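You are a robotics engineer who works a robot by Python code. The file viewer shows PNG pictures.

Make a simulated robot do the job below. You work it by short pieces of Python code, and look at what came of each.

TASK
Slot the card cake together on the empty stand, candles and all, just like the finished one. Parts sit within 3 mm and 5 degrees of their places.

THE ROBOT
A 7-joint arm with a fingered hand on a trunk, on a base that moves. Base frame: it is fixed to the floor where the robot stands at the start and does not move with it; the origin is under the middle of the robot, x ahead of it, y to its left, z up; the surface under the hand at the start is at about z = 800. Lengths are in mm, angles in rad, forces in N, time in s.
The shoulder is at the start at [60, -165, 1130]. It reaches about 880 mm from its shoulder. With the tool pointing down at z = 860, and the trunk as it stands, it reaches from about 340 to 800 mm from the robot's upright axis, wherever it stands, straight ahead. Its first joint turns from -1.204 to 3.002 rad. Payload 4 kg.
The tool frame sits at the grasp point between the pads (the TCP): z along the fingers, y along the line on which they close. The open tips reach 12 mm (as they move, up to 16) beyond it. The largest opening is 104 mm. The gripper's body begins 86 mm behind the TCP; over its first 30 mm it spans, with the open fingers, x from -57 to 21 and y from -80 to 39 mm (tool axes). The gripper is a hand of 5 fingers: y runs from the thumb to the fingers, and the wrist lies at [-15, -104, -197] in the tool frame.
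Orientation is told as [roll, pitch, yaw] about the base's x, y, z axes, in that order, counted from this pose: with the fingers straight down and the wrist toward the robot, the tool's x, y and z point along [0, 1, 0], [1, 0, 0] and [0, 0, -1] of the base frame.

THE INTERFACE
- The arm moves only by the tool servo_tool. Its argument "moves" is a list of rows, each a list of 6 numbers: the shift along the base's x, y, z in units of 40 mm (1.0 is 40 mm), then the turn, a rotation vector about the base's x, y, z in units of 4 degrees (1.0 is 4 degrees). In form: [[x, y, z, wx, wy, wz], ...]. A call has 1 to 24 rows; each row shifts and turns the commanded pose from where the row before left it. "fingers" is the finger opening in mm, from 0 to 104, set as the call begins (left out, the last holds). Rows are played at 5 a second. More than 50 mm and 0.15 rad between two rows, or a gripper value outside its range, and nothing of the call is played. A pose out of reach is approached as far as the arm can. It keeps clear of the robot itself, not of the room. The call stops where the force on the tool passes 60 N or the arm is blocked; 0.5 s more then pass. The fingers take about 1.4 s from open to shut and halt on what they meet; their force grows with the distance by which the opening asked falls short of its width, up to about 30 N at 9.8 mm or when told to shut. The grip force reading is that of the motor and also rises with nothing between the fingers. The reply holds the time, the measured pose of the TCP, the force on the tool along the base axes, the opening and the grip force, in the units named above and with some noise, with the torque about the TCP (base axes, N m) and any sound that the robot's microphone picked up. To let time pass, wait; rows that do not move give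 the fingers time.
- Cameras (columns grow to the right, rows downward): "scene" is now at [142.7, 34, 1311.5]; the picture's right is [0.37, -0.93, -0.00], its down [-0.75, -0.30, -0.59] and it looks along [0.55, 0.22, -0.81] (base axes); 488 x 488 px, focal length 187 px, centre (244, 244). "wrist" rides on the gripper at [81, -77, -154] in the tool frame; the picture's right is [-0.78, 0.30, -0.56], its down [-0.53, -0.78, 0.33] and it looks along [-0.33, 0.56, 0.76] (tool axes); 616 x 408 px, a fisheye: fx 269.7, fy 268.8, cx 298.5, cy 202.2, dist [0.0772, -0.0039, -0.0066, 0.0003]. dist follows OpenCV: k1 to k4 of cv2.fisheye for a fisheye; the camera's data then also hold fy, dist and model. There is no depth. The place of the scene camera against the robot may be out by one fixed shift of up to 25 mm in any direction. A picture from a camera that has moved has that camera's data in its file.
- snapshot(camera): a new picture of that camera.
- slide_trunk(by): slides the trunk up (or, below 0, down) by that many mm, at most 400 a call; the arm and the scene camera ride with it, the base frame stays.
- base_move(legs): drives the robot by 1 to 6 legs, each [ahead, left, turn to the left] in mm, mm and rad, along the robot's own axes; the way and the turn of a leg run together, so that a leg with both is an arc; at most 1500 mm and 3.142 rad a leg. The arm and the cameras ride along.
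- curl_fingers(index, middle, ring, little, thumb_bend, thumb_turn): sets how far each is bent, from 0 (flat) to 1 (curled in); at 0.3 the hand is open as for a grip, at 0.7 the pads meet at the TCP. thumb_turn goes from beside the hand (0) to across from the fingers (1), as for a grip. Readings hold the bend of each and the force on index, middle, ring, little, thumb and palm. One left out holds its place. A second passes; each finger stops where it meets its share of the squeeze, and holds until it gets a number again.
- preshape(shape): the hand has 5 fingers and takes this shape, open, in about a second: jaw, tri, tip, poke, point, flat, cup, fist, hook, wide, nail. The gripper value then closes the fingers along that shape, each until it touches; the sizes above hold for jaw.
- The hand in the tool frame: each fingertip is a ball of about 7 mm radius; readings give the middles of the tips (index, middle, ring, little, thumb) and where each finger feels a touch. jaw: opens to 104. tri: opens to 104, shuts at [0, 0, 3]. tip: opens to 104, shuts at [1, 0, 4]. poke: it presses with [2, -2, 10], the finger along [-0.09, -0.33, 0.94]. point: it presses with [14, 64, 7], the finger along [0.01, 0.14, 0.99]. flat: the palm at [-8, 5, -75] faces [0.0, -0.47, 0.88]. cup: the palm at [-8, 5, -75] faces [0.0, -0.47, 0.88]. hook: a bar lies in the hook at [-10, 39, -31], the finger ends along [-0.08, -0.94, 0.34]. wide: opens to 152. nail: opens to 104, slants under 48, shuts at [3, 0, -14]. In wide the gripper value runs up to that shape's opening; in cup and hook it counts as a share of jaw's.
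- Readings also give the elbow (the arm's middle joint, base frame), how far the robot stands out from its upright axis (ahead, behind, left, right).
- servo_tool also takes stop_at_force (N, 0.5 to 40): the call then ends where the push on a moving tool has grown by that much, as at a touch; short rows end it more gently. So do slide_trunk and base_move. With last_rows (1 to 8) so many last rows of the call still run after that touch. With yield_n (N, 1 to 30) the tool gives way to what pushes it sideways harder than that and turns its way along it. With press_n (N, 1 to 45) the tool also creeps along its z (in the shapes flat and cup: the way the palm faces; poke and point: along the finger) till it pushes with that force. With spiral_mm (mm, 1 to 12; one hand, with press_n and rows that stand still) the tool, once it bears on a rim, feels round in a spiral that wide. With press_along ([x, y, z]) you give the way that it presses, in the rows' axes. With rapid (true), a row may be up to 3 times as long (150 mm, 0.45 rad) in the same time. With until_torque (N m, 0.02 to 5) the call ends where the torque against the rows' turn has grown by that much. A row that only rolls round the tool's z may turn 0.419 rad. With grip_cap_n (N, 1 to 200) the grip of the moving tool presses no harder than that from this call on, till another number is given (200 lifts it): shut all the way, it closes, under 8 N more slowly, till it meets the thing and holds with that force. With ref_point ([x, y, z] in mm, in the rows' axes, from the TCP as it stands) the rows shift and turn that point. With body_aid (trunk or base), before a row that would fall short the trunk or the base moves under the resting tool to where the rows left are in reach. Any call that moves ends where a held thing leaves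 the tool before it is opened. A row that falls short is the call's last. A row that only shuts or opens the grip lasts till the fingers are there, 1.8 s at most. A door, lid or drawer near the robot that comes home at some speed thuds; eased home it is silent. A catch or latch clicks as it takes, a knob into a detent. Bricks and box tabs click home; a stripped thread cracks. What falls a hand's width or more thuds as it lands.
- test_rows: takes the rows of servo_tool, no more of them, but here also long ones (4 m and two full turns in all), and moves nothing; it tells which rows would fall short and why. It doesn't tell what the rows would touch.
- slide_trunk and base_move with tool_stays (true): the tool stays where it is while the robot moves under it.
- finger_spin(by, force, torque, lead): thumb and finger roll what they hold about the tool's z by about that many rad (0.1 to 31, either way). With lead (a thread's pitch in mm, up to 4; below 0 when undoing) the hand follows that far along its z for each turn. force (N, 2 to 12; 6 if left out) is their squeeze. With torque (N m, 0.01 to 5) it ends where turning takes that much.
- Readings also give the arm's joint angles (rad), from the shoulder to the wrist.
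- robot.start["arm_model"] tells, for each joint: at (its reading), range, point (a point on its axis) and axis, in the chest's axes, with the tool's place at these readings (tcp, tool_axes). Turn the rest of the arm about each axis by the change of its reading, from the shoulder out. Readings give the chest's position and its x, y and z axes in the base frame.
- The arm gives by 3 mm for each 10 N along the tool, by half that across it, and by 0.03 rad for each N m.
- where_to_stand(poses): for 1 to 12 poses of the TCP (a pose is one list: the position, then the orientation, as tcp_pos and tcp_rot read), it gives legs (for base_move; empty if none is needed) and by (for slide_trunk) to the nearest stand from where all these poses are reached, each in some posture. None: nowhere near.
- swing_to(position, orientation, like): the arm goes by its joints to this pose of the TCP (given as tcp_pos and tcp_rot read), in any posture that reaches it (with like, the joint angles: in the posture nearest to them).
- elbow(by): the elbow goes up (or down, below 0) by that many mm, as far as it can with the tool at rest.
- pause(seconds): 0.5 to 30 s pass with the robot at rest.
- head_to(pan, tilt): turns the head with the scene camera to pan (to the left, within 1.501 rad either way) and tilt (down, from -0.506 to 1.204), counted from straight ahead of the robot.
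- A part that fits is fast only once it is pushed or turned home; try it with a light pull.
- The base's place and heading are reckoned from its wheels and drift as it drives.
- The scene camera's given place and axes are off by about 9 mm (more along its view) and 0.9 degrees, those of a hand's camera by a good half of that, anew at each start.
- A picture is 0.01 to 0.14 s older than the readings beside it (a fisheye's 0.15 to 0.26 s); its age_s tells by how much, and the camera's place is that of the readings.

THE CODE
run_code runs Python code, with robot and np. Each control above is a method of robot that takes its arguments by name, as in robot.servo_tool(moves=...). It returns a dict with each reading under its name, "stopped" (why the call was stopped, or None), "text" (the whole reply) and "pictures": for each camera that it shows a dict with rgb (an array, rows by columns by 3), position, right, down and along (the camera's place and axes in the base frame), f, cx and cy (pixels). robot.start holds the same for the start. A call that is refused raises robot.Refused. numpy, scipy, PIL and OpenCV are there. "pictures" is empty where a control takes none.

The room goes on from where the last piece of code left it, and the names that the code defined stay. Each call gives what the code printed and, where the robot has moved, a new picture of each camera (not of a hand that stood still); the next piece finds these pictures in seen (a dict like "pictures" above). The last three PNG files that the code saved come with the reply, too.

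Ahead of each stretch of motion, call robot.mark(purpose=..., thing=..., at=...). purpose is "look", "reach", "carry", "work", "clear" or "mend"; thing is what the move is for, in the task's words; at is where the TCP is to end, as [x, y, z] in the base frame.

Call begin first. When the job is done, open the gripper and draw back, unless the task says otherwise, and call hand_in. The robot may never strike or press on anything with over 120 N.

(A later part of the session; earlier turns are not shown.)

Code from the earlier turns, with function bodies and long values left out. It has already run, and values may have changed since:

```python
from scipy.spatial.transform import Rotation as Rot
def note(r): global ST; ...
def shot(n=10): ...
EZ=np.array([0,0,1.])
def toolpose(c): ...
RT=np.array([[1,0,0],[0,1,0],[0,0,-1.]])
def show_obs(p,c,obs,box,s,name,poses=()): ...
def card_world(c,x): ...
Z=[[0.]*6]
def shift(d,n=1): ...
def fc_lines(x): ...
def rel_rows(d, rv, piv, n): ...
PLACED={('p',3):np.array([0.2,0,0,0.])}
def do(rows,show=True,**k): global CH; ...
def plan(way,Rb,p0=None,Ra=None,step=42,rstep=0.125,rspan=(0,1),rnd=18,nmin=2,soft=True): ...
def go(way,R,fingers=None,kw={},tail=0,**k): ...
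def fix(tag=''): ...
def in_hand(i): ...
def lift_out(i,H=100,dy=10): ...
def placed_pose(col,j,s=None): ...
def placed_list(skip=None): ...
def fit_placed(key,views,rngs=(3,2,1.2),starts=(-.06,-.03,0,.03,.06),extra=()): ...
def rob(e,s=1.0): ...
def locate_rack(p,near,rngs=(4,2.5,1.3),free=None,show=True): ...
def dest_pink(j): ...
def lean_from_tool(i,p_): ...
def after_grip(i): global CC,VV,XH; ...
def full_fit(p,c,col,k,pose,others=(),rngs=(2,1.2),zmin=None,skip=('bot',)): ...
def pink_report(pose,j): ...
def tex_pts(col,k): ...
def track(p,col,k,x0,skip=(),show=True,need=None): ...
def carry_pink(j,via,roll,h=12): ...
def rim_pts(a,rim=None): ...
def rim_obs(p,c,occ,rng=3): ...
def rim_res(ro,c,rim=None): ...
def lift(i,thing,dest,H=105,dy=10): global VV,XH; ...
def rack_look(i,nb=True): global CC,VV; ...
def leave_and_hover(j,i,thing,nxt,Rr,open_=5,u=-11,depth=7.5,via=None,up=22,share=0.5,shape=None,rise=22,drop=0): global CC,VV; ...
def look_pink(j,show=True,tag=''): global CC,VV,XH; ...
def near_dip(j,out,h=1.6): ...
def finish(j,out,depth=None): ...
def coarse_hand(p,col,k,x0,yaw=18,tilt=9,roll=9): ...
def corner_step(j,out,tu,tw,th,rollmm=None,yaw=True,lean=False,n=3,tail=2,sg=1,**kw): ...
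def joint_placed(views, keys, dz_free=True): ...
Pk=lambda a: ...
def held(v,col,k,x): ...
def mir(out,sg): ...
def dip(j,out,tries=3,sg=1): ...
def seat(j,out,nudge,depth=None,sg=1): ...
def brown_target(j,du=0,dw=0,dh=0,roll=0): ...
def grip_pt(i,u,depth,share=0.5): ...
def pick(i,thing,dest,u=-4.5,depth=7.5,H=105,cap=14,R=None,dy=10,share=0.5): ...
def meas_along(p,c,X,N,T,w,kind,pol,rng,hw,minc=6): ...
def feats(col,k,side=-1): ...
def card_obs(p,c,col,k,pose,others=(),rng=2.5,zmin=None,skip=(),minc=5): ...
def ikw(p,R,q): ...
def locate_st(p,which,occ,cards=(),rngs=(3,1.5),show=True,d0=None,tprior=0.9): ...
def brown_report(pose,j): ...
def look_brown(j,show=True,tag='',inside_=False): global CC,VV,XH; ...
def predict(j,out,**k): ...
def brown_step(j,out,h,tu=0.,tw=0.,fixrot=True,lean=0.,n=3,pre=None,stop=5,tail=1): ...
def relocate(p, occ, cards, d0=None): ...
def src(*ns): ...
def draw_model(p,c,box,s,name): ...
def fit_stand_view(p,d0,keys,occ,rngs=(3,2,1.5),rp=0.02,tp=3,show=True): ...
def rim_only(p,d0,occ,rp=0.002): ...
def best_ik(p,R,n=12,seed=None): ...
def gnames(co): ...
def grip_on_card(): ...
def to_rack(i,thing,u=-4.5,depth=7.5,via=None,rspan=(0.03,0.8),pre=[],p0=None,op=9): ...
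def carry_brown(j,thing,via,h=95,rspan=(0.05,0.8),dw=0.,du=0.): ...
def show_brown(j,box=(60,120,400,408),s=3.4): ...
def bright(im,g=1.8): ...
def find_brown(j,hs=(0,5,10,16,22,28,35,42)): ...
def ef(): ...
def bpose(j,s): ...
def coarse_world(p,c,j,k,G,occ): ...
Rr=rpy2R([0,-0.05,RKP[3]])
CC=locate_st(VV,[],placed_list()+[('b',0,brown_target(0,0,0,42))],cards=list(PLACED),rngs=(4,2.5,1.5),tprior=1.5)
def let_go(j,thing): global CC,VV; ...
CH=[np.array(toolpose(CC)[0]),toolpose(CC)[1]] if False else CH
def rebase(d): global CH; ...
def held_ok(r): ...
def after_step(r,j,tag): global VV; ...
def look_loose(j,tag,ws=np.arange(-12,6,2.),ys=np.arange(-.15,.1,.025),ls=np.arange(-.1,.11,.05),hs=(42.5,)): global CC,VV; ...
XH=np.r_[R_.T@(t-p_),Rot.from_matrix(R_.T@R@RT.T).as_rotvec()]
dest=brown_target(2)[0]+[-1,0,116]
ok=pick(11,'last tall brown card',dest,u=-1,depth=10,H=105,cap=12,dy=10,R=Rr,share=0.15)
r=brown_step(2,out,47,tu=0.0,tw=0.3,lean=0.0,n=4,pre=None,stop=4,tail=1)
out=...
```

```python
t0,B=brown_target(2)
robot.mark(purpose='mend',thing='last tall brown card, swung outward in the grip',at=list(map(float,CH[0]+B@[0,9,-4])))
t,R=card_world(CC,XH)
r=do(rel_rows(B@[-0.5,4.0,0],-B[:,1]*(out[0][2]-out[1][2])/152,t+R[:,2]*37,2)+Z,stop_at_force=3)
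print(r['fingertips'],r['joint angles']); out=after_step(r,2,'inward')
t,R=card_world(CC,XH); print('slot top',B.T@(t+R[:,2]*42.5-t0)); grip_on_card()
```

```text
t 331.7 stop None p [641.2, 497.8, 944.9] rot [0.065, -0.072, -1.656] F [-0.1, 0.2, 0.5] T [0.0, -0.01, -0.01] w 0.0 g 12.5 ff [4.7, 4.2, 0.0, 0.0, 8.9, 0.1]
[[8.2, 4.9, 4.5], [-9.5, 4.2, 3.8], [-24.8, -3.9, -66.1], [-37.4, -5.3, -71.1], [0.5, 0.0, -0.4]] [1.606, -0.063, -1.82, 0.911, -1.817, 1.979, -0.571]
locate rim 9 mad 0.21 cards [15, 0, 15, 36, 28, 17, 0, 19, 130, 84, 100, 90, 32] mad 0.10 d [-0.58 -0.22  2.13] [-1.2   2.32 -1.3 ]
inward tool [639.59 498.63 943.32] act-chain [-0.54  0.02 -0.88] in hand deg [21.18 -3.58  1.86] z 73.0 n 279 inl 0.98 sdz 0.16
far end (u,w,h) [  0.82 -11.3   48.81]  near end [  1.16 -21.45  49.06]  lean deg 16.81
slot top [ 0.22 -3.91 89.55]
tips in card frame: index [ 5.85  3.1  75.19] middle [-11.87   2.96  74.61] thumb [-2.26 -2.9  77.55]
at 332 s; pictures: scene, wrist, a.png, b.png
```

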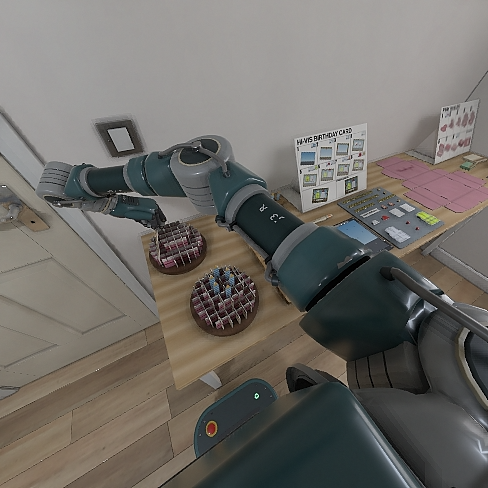

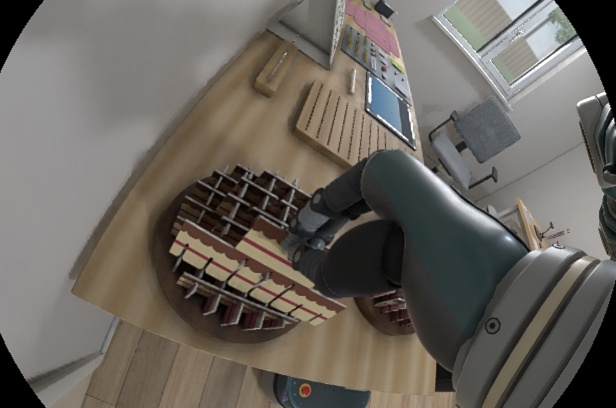

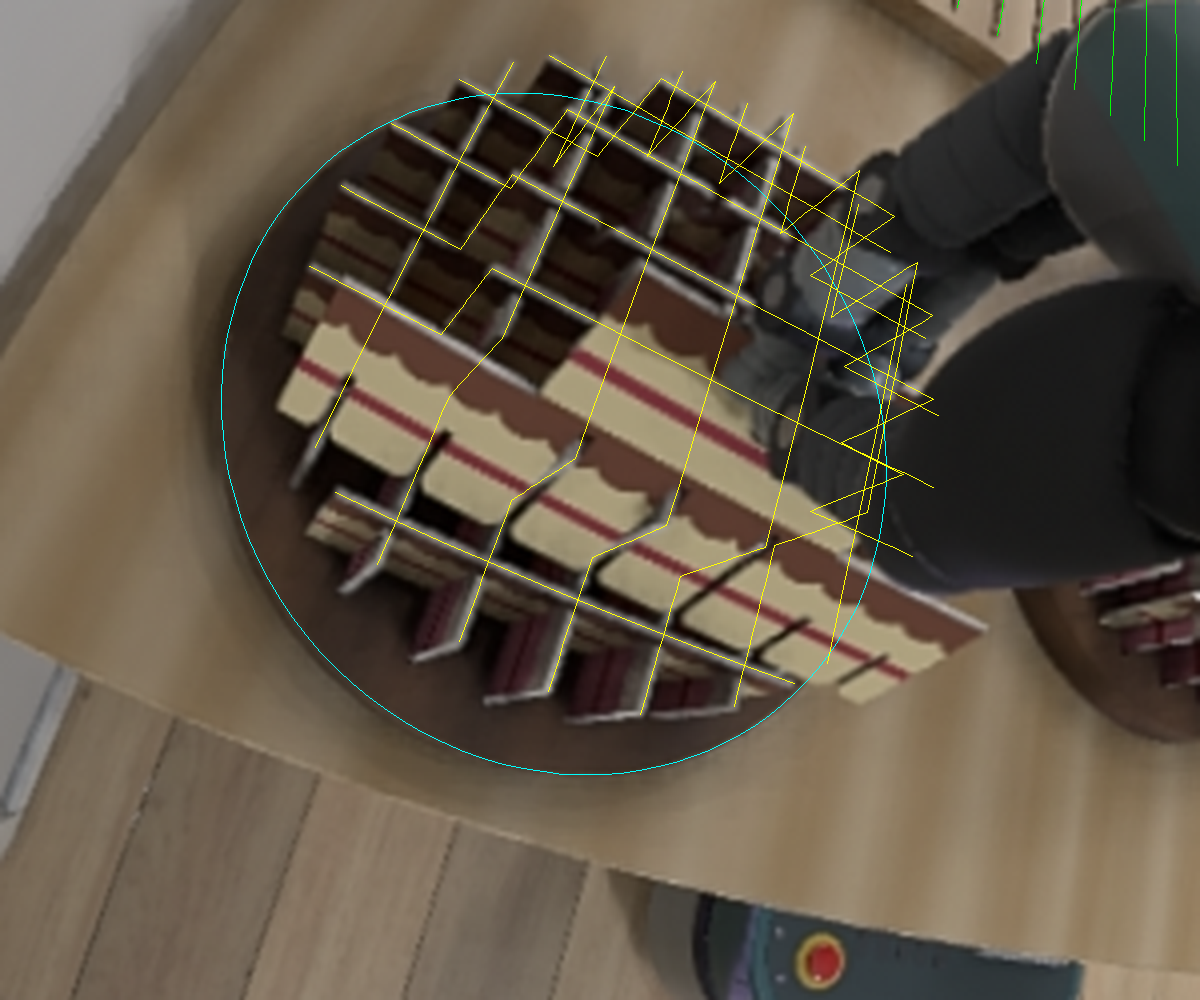

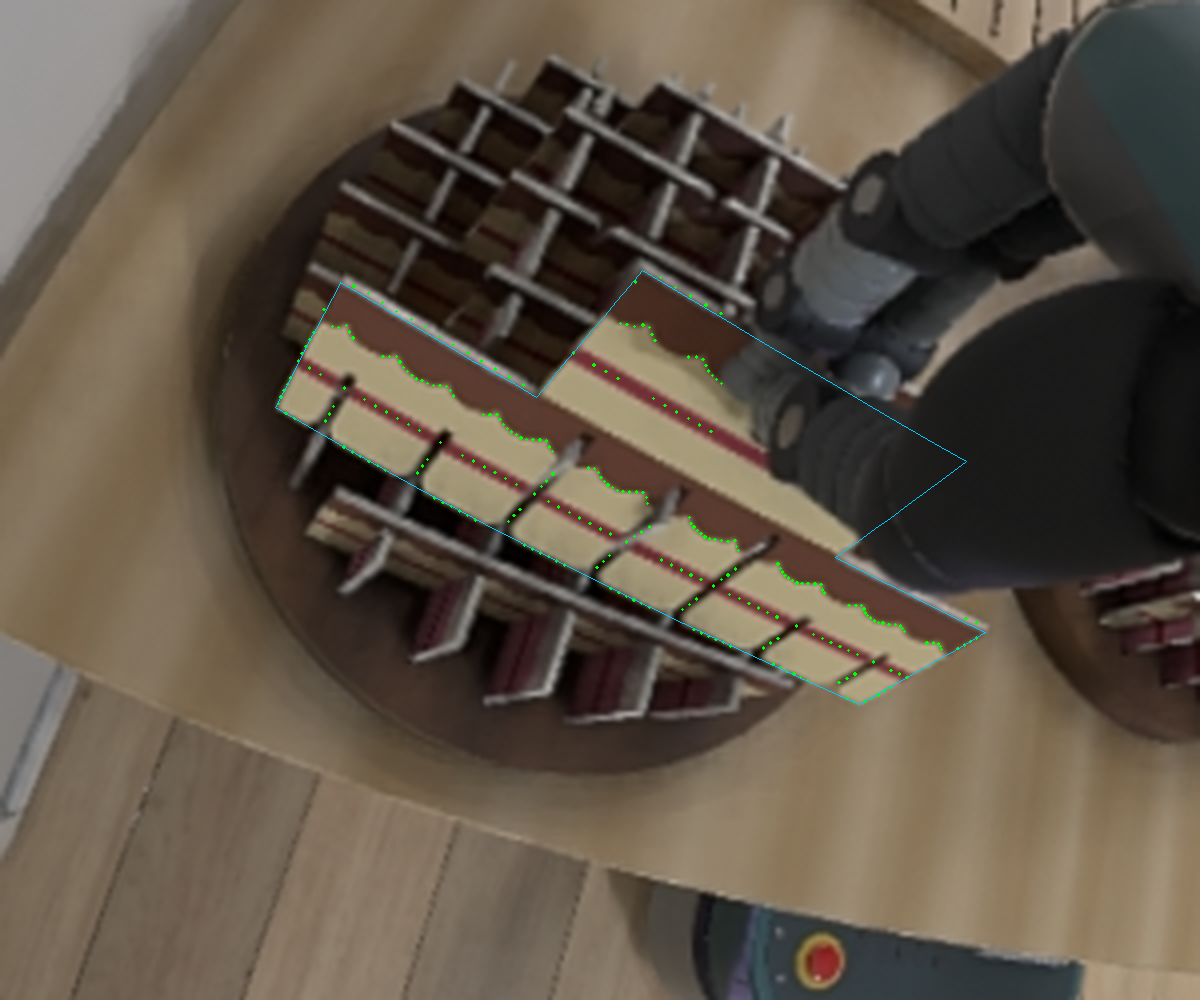

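```python
t,R=card_world(CC,XH)
r=do(rel_rows(B@[-0.2,4.0,-1.5],EZ*0.06,t+R[:,2]*42.5,3)+Z,stop_at_force=3)
print(r['fingertips'],r['joint angles']); out=after_step(r,2,'inward')
t,R=card_world(CC,XH)
for u in (22,0,-22): print('slot top',B.T@(t+R[:,2]*42.5+R[:,0]*u-t0))
grip_on_card()
```

```text
t 332.9 stop None p [641.6, 493.5, 943.3] rot [0.068, -0.073, -1.597] F [1.0, 0.6, -0.3] T [0.01, 0.0, -0.01] w 0.0 g 12.0 ff [4.8, 4.2, 0.0, 0.0, 9.0, 0.1]
[[8.2, 4.9, 4.5], [-9.5, 4.2, 3.8], [-24.8, -3.9, -66.1], [-37.4, -5.3, -71.1], [0.5, 0.0, -0.4]] [1.625, -0.024, -1.817, 0.986, -1.834, 1.97, -0.593]
locate rim 11 mad 0.21 cards [15, 0, 13, 47, 36, 24, 7, 16, 134, 70, 97, 86, 23] mad 0.10 d [-0.44 -0.14  2.07] [-0.94  1.02 -2.8 ]
inward tool [640.01 493.17 941.12] act-chain [-0.22 -1.25 -1.58] in hand deg [21.48 -3.63  1.34] z 72.9 n 270 inl 0.96 sdz 0.17
far end (u,w,h) [  0.42 -11.49  46.9 ]  near end [  0.42 -11.12  46.55]  lean deg 17.01
slot top [22.36  1.26 87.36]
slot top [ 0.36  1.31 87.31]
slot top [-21.64   1.36  87.26]
tips in card frame: index [ 5.89  3.09 75.28] middle [-11.82   2.79  74.66] thumb [-2.17 -2.99 77.59]
at 333 s; pictures: scene, wrist, a.png, b.png
```

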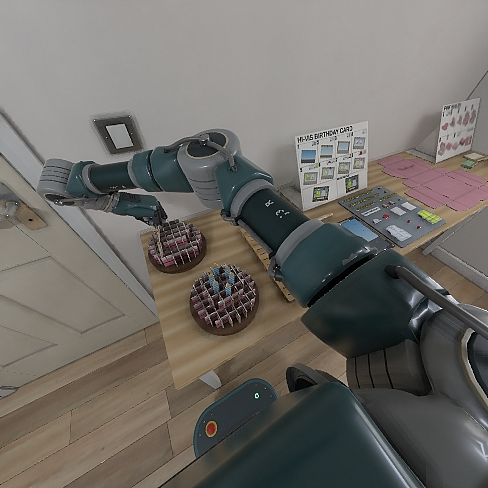

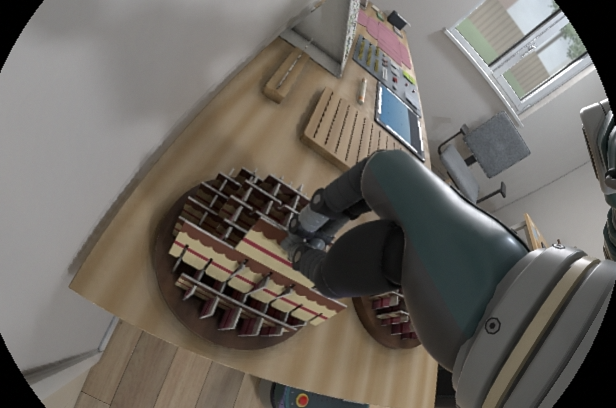

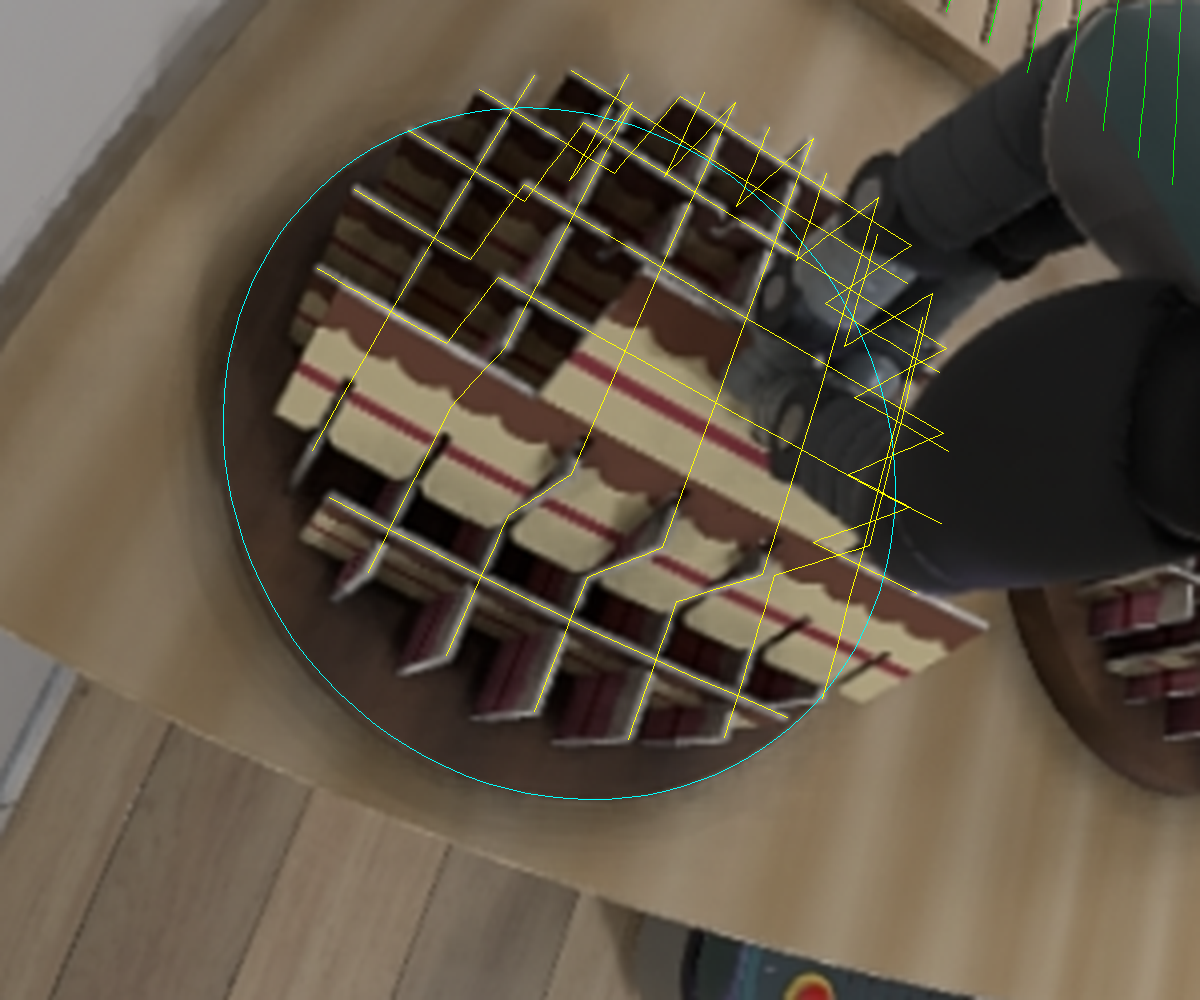

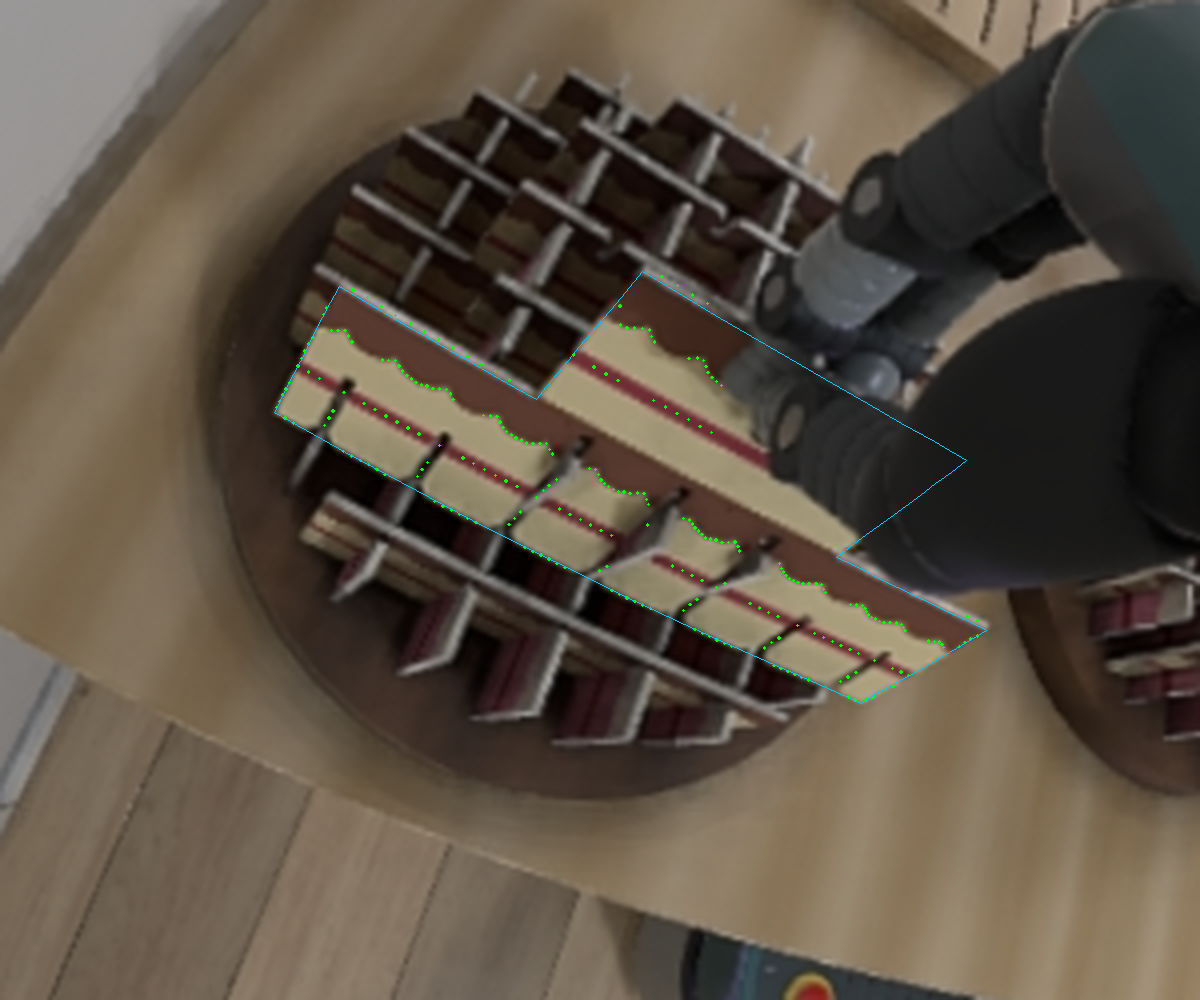

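```python
rows=shift(B@[-0.2,-1.0,-3.0])+shift(B@[0,-0.8,-3.2])+shift(B@[0,-3.0,-1.2])+shift(B@[0,-3.5,-0.8])+Z
r=do(rows,stop_at_force=4)
print(r['fingertips'],r['joint angles']); out=after_step(r,2,'righted')
t,R=card_world(CC,XH)
for u in (22,0,-22): print('slot top',B.T@(t+R[:,2]*42.5+R[:,0]*u-t0))
grip_on_card()
```

```text
t 334.8 stop stopped in row 5: the force on the tool changed by as much as was asked; the commanded pose now lies on the row's line, as far along as the tool got p [642.1, 501.1, 937.1] rot [0.068, -0.075, -1.597] F [-1.2, -1.0, 4.4] T [-0.15, -0.03, 0.01] w 0.0 g 12.4 ff [0.0, 0.0, 0.0, 0.0, 0.0, 0.0]
[[10.5, 7.8, 4.9], [-8.0, 4.2, 3.7], [-24.8, -3.9, -66.1], [-37.2, -5.9, -70.9], [3.5, -0.2, 1.0]] [1.611, -0.058, -1.824, 0.946, -1.84, 1.962, -0.6]
LOST [[10.5, 7.8, 4.9], [-8.0, 4.2, 3.7], [-24.8, -3.9, -66.1], [-37.2, -5.9, -70.9], [3.5, -0.2, 1.0]]
slot top [22.36  1.26 87.36]
slot top [ 0.36  1.31 87.31]
slot top [-21.64   1.36  87.26]
tips in card frame: index [ 8.25  5.85 76.11] middle [-10.33   2.7   74.84] thumb [ 0.92 -2.77 76.39]
at 335 s; pictures: scene, wrist, a.png
```

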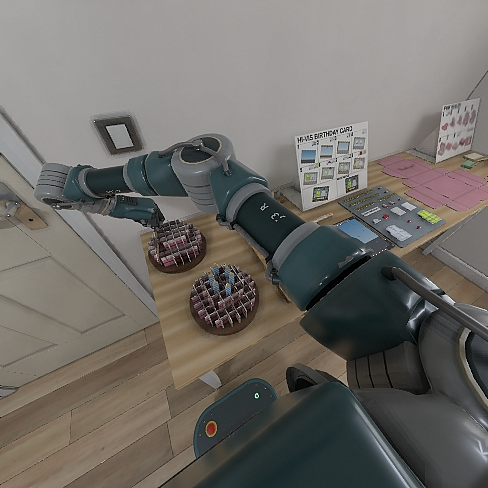

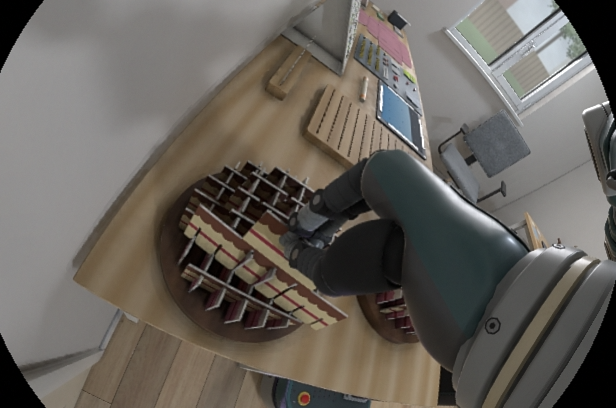

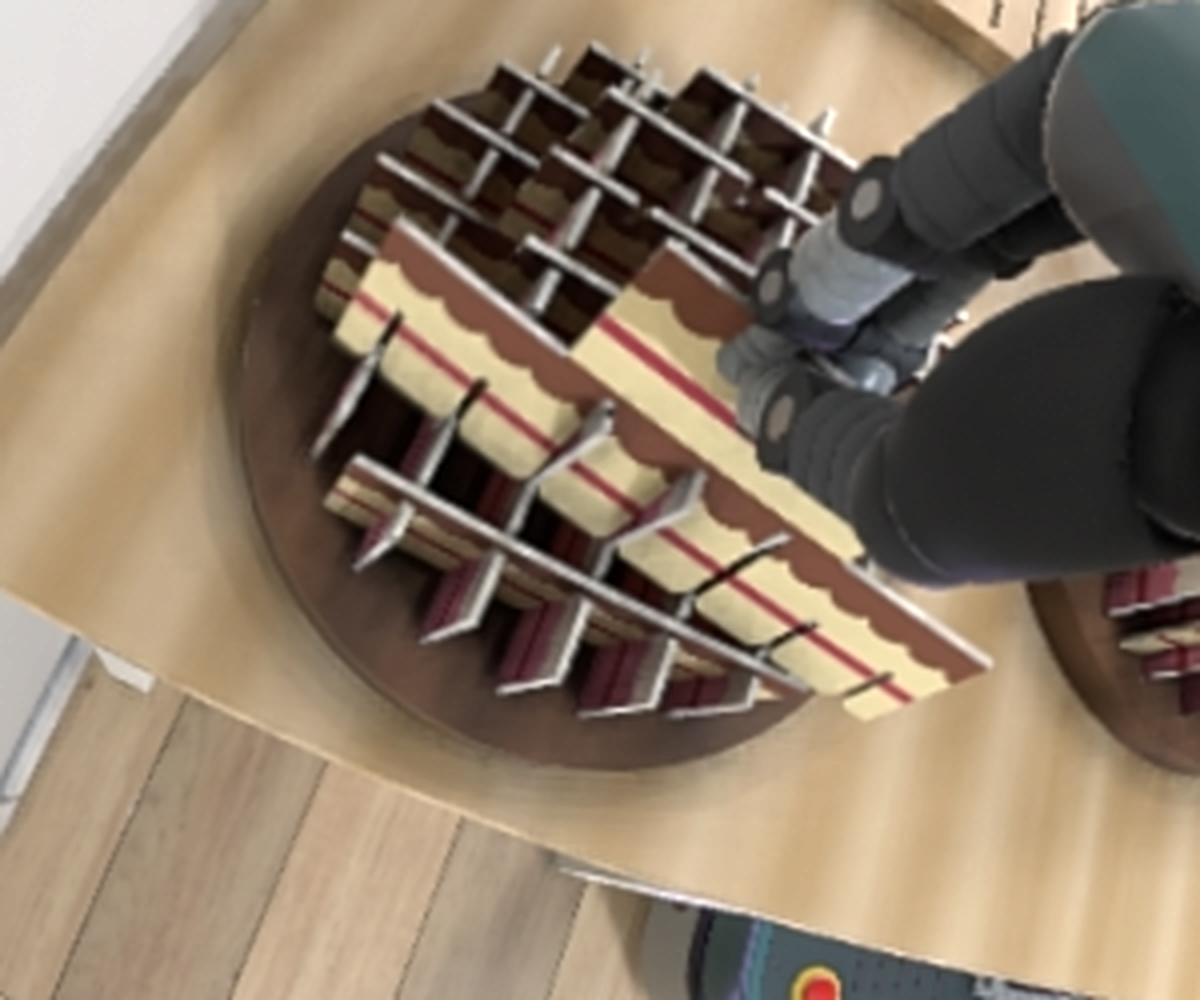

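```python
VV=shot(10)
CC=locate_st(VV,[],placed_list()+[('b',2,brown_target(2,0,-5,44))],cards=list(PLACED),rngs=(4,2.5,1.5),tprior=1.5); p_,R_=fix('twisted')
G=[np.array([0,w,h,y,l,0]) for w in np.arange(-24,0,2.) for h in (41,44,47) for y in np.arange(-.3,0,.025) for l in np.arange(-.35,.01,.05)]
res=coarse_world(VV,CC,2,2,G,placed_list())
for x in res[:3]: print(x[0],x[1],x[4][:3],end=' '); brown_report(x[2],2)
t,R=res[0][2]
for u in (22,0,-22): print('slot top',B.T@(t+R[:,2]*42.5+R[:,0]*u-t0))
for n in (0,1,4): print(n,R.T@(p_+R_@np.array(ST['fingertips'][n])-t))
im=show_obs(VV,CC,[res[0][3]],np.array([150,160,370,350]),5.5,'a.png',[('b',2,res[0][2])]); bright(im,1.4).save('a.png')
```

```text
locate rim 9 mad 0.10 cards [16, 0, 27, 46, 35, 16, 2, 15, 128, 66, 84, 95, 37] mad 0.13 d [0.75 0.85 2.14] [ 0.58  1.81 -1.34]
twisted tool [641.36 501.7  936.81] actual-chain [-0.74  0.6  -0.29] [-0.08  0.57  5.66]
61 81 [0.08 0.44 0.96] far end (u,w,h) [-1.06 12.18 48.5 ]  near end [  1.24 -14.14  50.28]  lean deg -0.08
56 57 [0.09 0.18 0.41] far end (u,w,h) [-0.97 13.84 44.83]  near end [  1.23 -11.92  45.34]  lean deg -2.29
47 85 [0.08 0.12 0.28] far end (u,w,h) [-0.93 13.81 49.36]  near end [  3.87 -24.16  50.23]  lean deg 0.16
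slot top [22.27  2.76 91.63]
slot top [ 0.61 -1.04 91.89]
slot top [-21.06  -4.84  92.14]
0 [10.24  7.69 64.09]
1 [-8.63  7.61 63.55]
4 [ 1.56  0.96 66.83]
at 335 s; pictures: a.png
```

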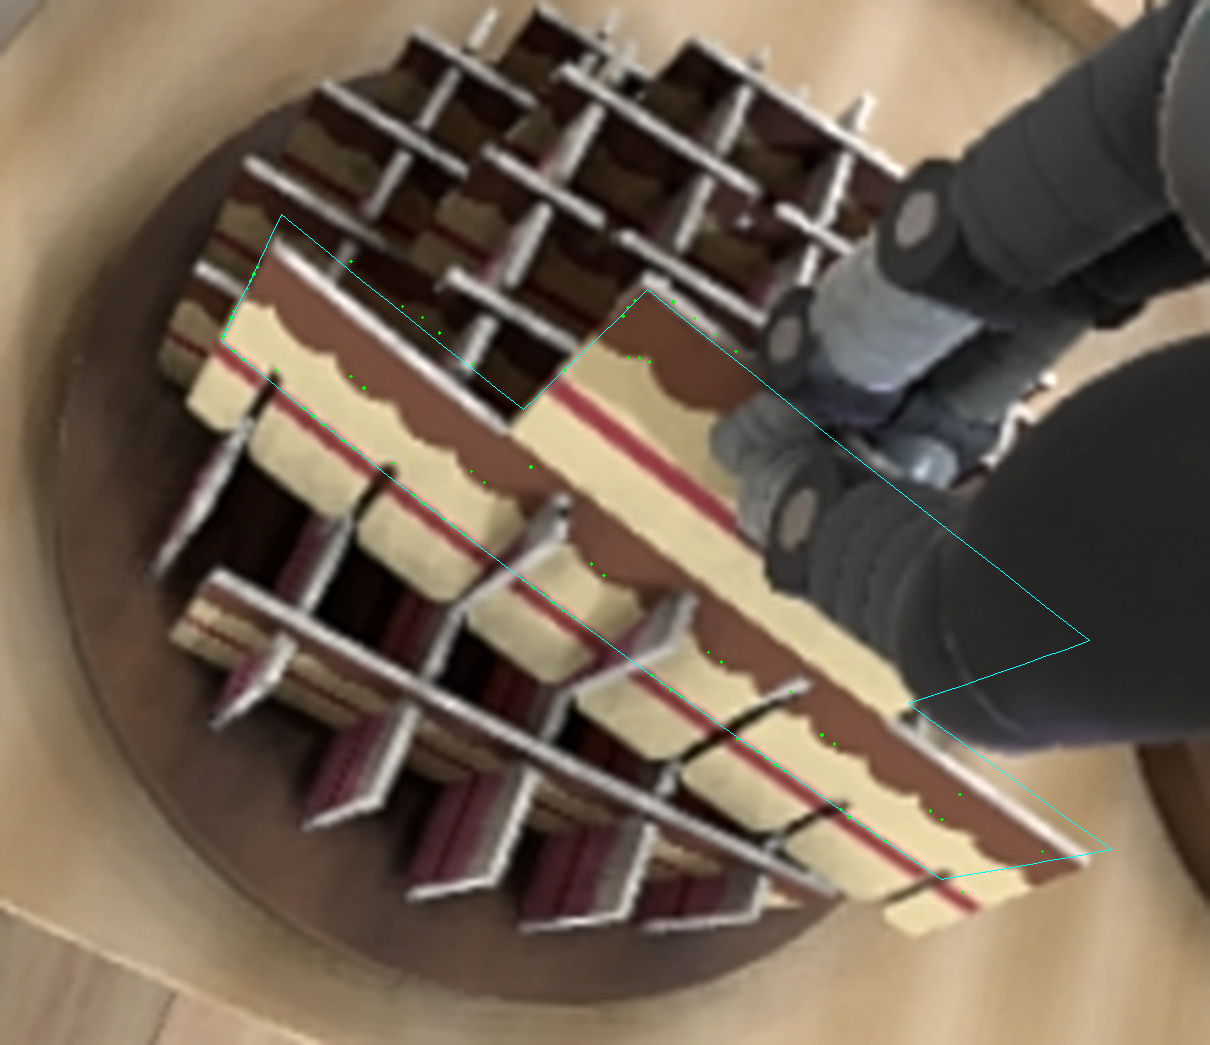

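```python
G=[np.array([0,w,h,y,l,0]) for w in np.arange(-24,0,2.) for h in (41,44,47) for y in np.arange(-.3,0,.025) for l in np.arange(0,.36,.05)]
res=coarse_world(VV,CC,2,2,G,placed_list())
for x in res[:3]: print(x[0],x[1],x[4][:3],end=' '); brown_report(x[2],2)
t,R=res[0][2]
for u in (22,0,-22): print('slot top',B.T@(t+R[:,2]*42.5+R[:,0]*u-t0))
for n in (0,1,4): print(n,R.T@(p_+R_@np.array(ST['fingertips'][n])-t))
im=show_obs(VV,CC,[res[0][3]],np.array([150,160,370,350]),5.5,'a.png',[('b',2,res[0][2])]); bright(im,1.4).save('a.png')
```

```text
251 261 [0.05 0.05 0.13] far end (u,w,h) [-1.16  3.05 40.12]  near end [  1.47 -24.65  45.24]  lean deg 10.79
251 260 [0.05 0.05 0.14] far end (u,w,h) [-1.17  3.06 40.09]  near end [  1.46 -24.66  45.25]  lean deg 10.79
251 260 [0.05 0.05 0.13] far end (u,w,h) [-1.17  3.05 40.11]  near end [  1.45 -24.65  45.22]  lean deg 10.79
slot top [21.72  1.2  83.68]
slot top [ 0.1  -2.8  84.42]
slot top [-21.52  -6.8   85.16]
0 [10.41  3.56 73.02]
1 [-8.45  3.84 72.11]
4 [ 1.6  -3.45 74.26]
at 335 s; pictures: a.png
```

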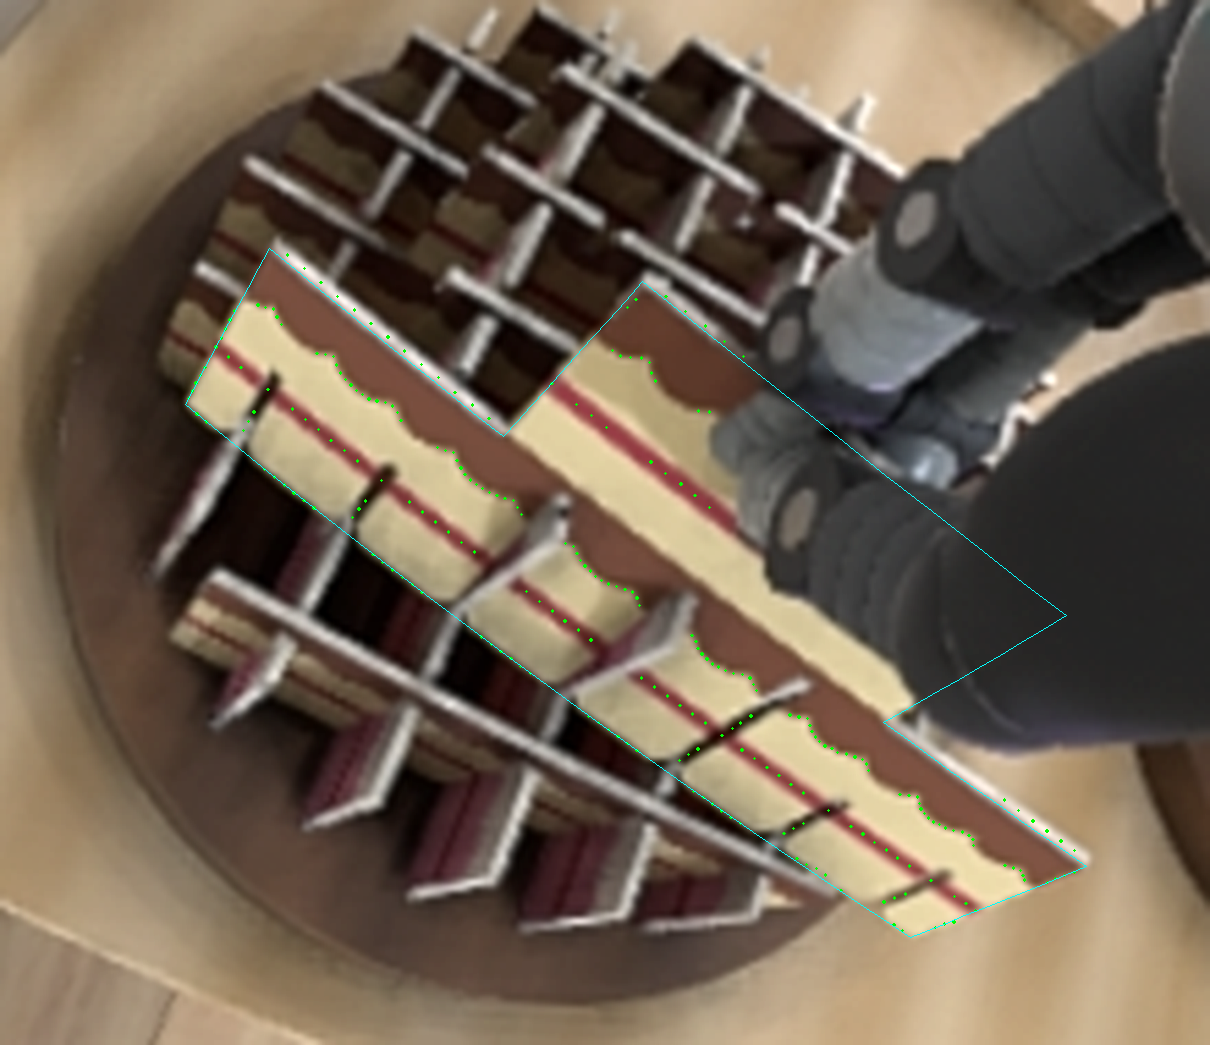

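```python
r=do(Z*4,fingers=7); print(r['fingertips'])
ps,out=look_loose(2,'loose',ws=np.arange(-16,4,2.),ys=np.arange(-.25,.03,.025),ls=np.arange(-.05,.21,.05),hs=(40,42.5))
t,R=ps
for u in (22,0,-22): print('slot top',B.T@(t+R[:,2]*42.5+R[:,0]*u-t0))
```

```text
t 336.6 stop None p [641.5, 502.2, 935.3] rot [0.068, -0.073, -1.598] F [0.7, 0.1, 0.0] T [0.0, 0.02, 0.02] w 6.5 g 0.0 ff [0.0, 0.0, 0.0, 0.0, 0.1, 0.0]
   mean force [0.49, -0.33, 1.35]
[[9.1, 11.3, 4.5], [-9.3, 9.8, 3.8], [-24.4, -7.1, -54.7], [-36.1, -9.4, -62.5], [-0.2, -10.9, 3.6]]
locate rim 3 mad 0.32 cards [18, 0, 21, 59, 42, 5, 0, 16, 100, 69, 94, 111, 34] mad 0.13 d [0.17 0.03 1.26] [-0.65  1.3  -1.2 ]
loose tool [640.85 502.24 935.17] actual-chain [-1.25  1.14 -1.93] [2.16 1.99 3.14]
0 [  7.69  11.26 112.27]
1 [-10.73  10.01 111.65]
4 [ -1.9  -10.8  110.94]
212 214 [0.06 0.09 0.25] far end (u,w,h) [-0.48  2.75 41.59]  near end [  0.96 -18.16  42.46]  lean deg 5.53
slot top [21.7  -0.58 84.2 ]
slot top [-0.09 -3.6  84.33]
slot top [-21.88  -6.62  84.45]
at 337 s; pictures: scene, wrist, a.png
```

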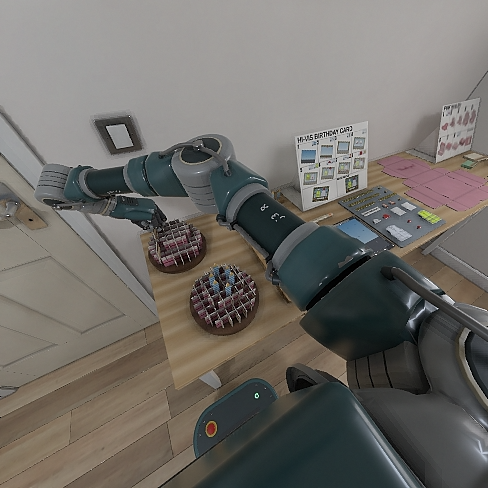

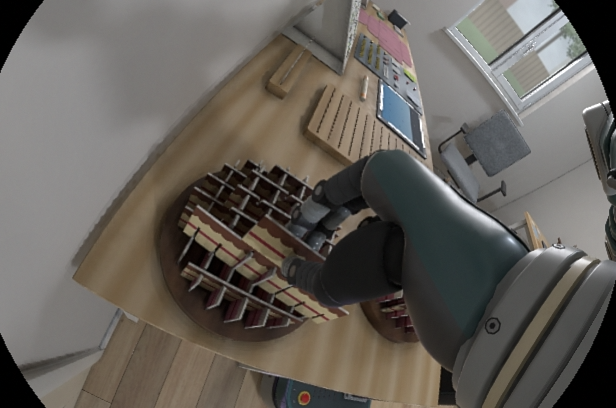

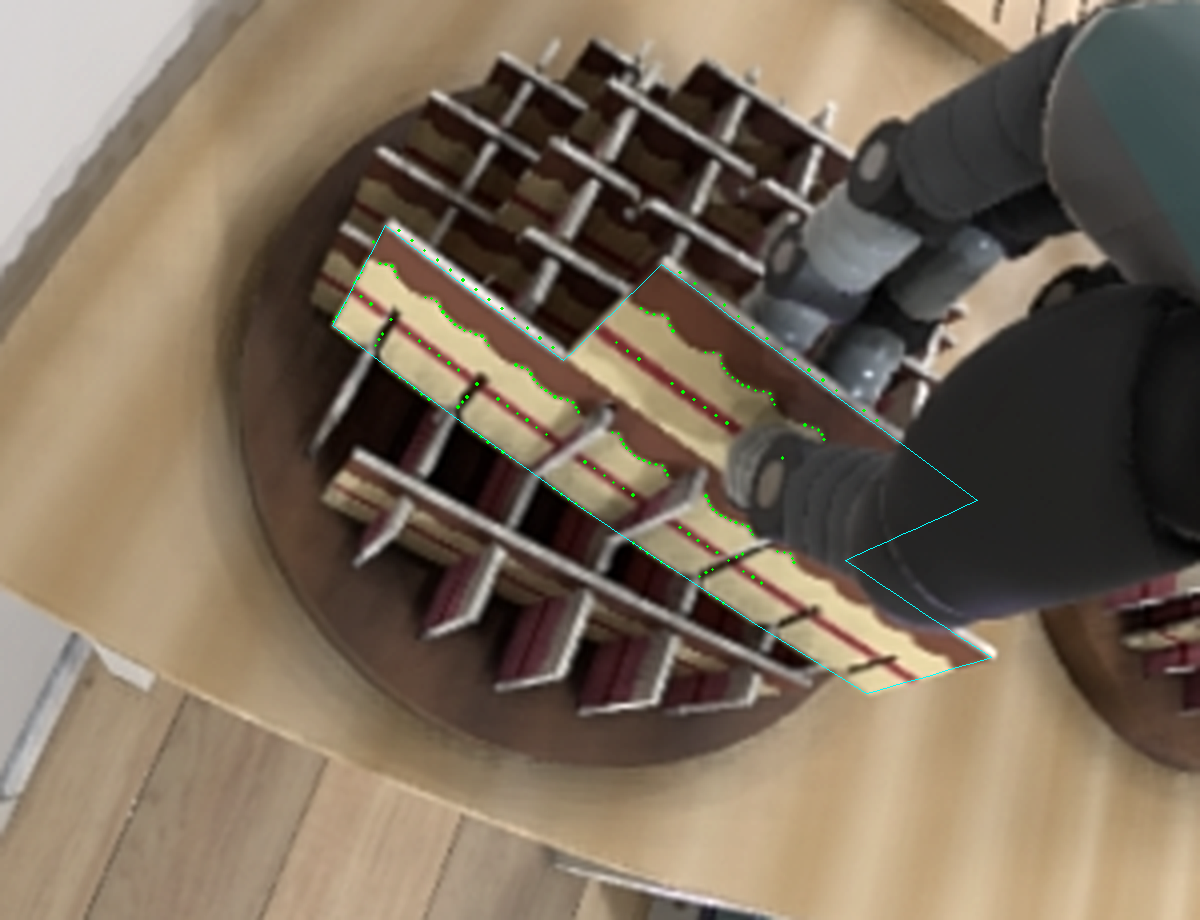

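```python
r=do(shift(B@[0.5,-0.6,3.5])+Z,fingers=7)
r=do(Z*4,fingers=0,grip_cap_n=8); print(r['fingertips'])
ps,out=look_loose(2,'regrip',ws=np.arange(-14,4,2.),ys=np.arange(-.2,.03,.025),ls=np.arange(-.05,.21,.05),hs=(41,43.5))
p_,R_=toolpose(CC); t,R=ps; XH=np.r_[R_.T@(t-p_),Rot.from_matrix(R_.T@R@RT.T).as_rotvec()]; print(np.degrees(XH[3:])); grip_on_card()
for u in (22,0,-22): print('slot top',B.T@(t+R[:,2]*42.5+R[:,0]*u-t0))
```

```text
t 337.1 stop None p [642.5, 502.7, 939.2] rot [0.068, -0.073, -1.598] F [0.6, -0.6, 0.1] T [0.03, 0.0, 0.0] w 6.5 g 0.0 ff [0.0, 0.0, 0.1, 0.0, 0.0, 0.0]
t 338.9 stop None p [642.6, 502.8, 939.1] rot [0.068, -0.074, -1.599] F [0.1, -0.7, -0.3] T [-0.01, -0.03, -0.01] w 0.1 g 8.2 ff [3.4, 3.5, 0.0, 0.1, 6.9, 0.0]
   mean force [0.09, 0.05, -0.02]
[[8.1, 5.6, 3.9], [-9.3, 5.0, 4.0], [-25.6, -6.1, -63.8], [-35.9, -6.0, -69.0], [-0.1, -6.4, 1.9]]
locate rim 9 mad 0.08 cards [18, 0, 32, 55, 44, 29, 11, 14, 135, 66, 82, 110, 36] mad 0.12 d [0.18 0.79 1.4 ] [-1.08  1.06 -1.71]
regrip tool [641.44 503.25 938.7 ] actual-chain [-1.18  1.57 -1.9 ] [ 1.48 -0.3   3.92]
0 [  7.16   4.51 115.94]
1 [-10.2    4.22 114.61]
4 [ -1.3   -7.46 116.49]
232 233 [0.07 0.07 0.18] far end (u,w,h) [-0.61 -1.25 42.47]  near end [-0.43 -8.44 43.11]  lean deg 2.63
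[ 6.72 -4.19  3.62]
tips in card frame: index [ 7.8   5.63 73.51] middle [-9.54  6.22 72.14] thumb [-1.22 -5.94 73.5 ]
slot top [21.54 -1.86 85.16]
slot top [-0.43 -2.9  85.25]
slot top [-22.41  -3.94  85.34]
at 339 s; pictures: scene, wrist, a.png
```

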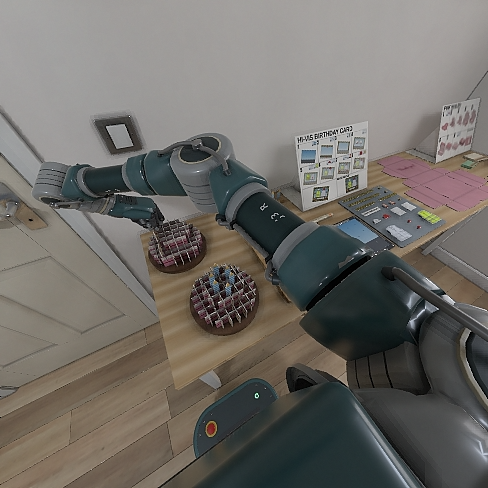

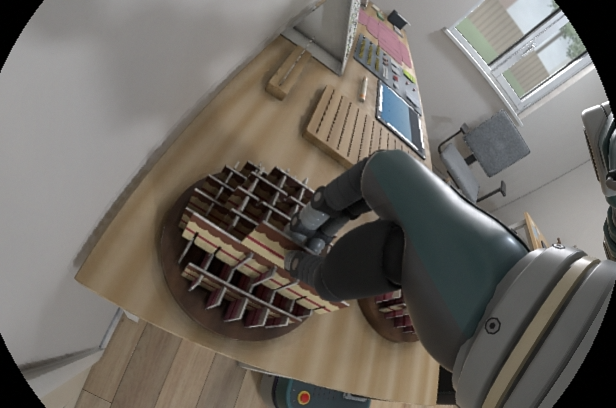

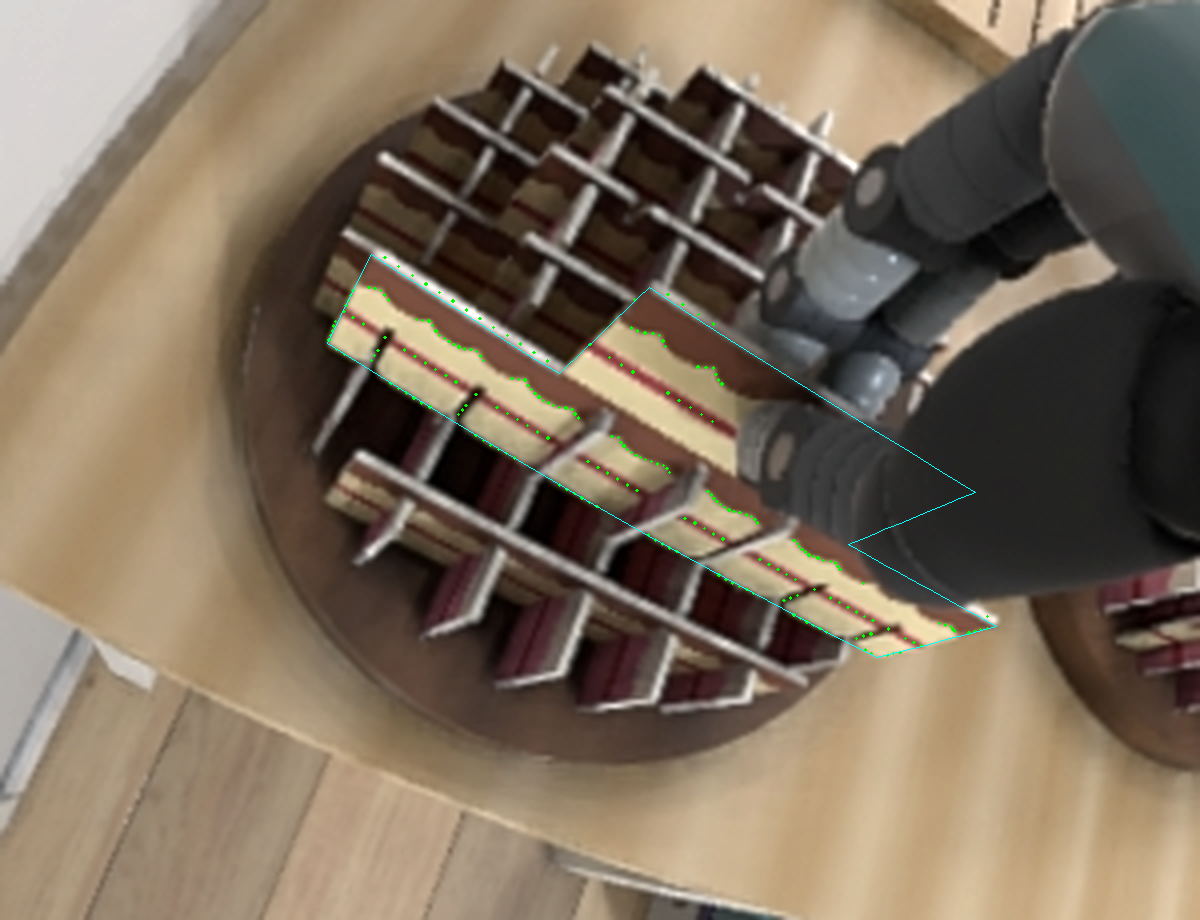

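```python
t,R=card_world(CC,XH)
r=do(rel_rows(B@[0.4,2.9,0.9],EZ*0.047,t+R[:,2]*42.5,3)+Z,stop_at_force=3)
print(r['fingertips'],r['joint angles']); out=after_step(r,2,'aligned')
t,R=card_world(CC,XH)
for u in (22,0,-22): print('slot top',B.T@(t+R[:,2]*42.5+R[:,0]*u-t0))
```

```text
t 340.0 stop None p [639.8, 498.1, 941.2] rot [0.065, -0.071, -1.551] F [0.1, -0.1, 0.5] T [0.01, 0.04, 0.0] w 0.1 g 8.3 ff [2.4, 2.0, 0.1, 0.1, 4.4, 0.1]
[[8.4, 4.5, 3.1], [-9.5, 2.1, 3.6], [-24.8, -3.9, -66.3], [-35.8, -5.1, -69.7], [-0.9, -3.2, 2.9]] [1.625, -0.031, -1.824, 0.998, -1.845, 1.95, -0.618]
locate rim 9 mad 0.12 cards [16, 0, 15, 44, 37, 27, 11, 15, 133, 60, 91, 95, 33] mad 0.10 d [0.55 0.22 2.89] [ 0.47  1.74 -1.  ]
aligned tool [640.94 499.05 939.58] act-chain [-2.06  0.32 -1.92] in hand deg [12.49 -2.34  4.12] z 74.0 n 249 inl 0.99 sdz 0.18
far end (u,w,h) [ 0.69 -6.64 46.34]  near end [ 0.73 -7.88 43.4 ]  lean deg 8.40
slot top [21.84 -0.85 87.33]
slot top [-0.15 -1.03 86.91]
slot top [-22.15  -1.21  86.48]
at 340 s; pictures: scene, wrist, a.png, b.png
```

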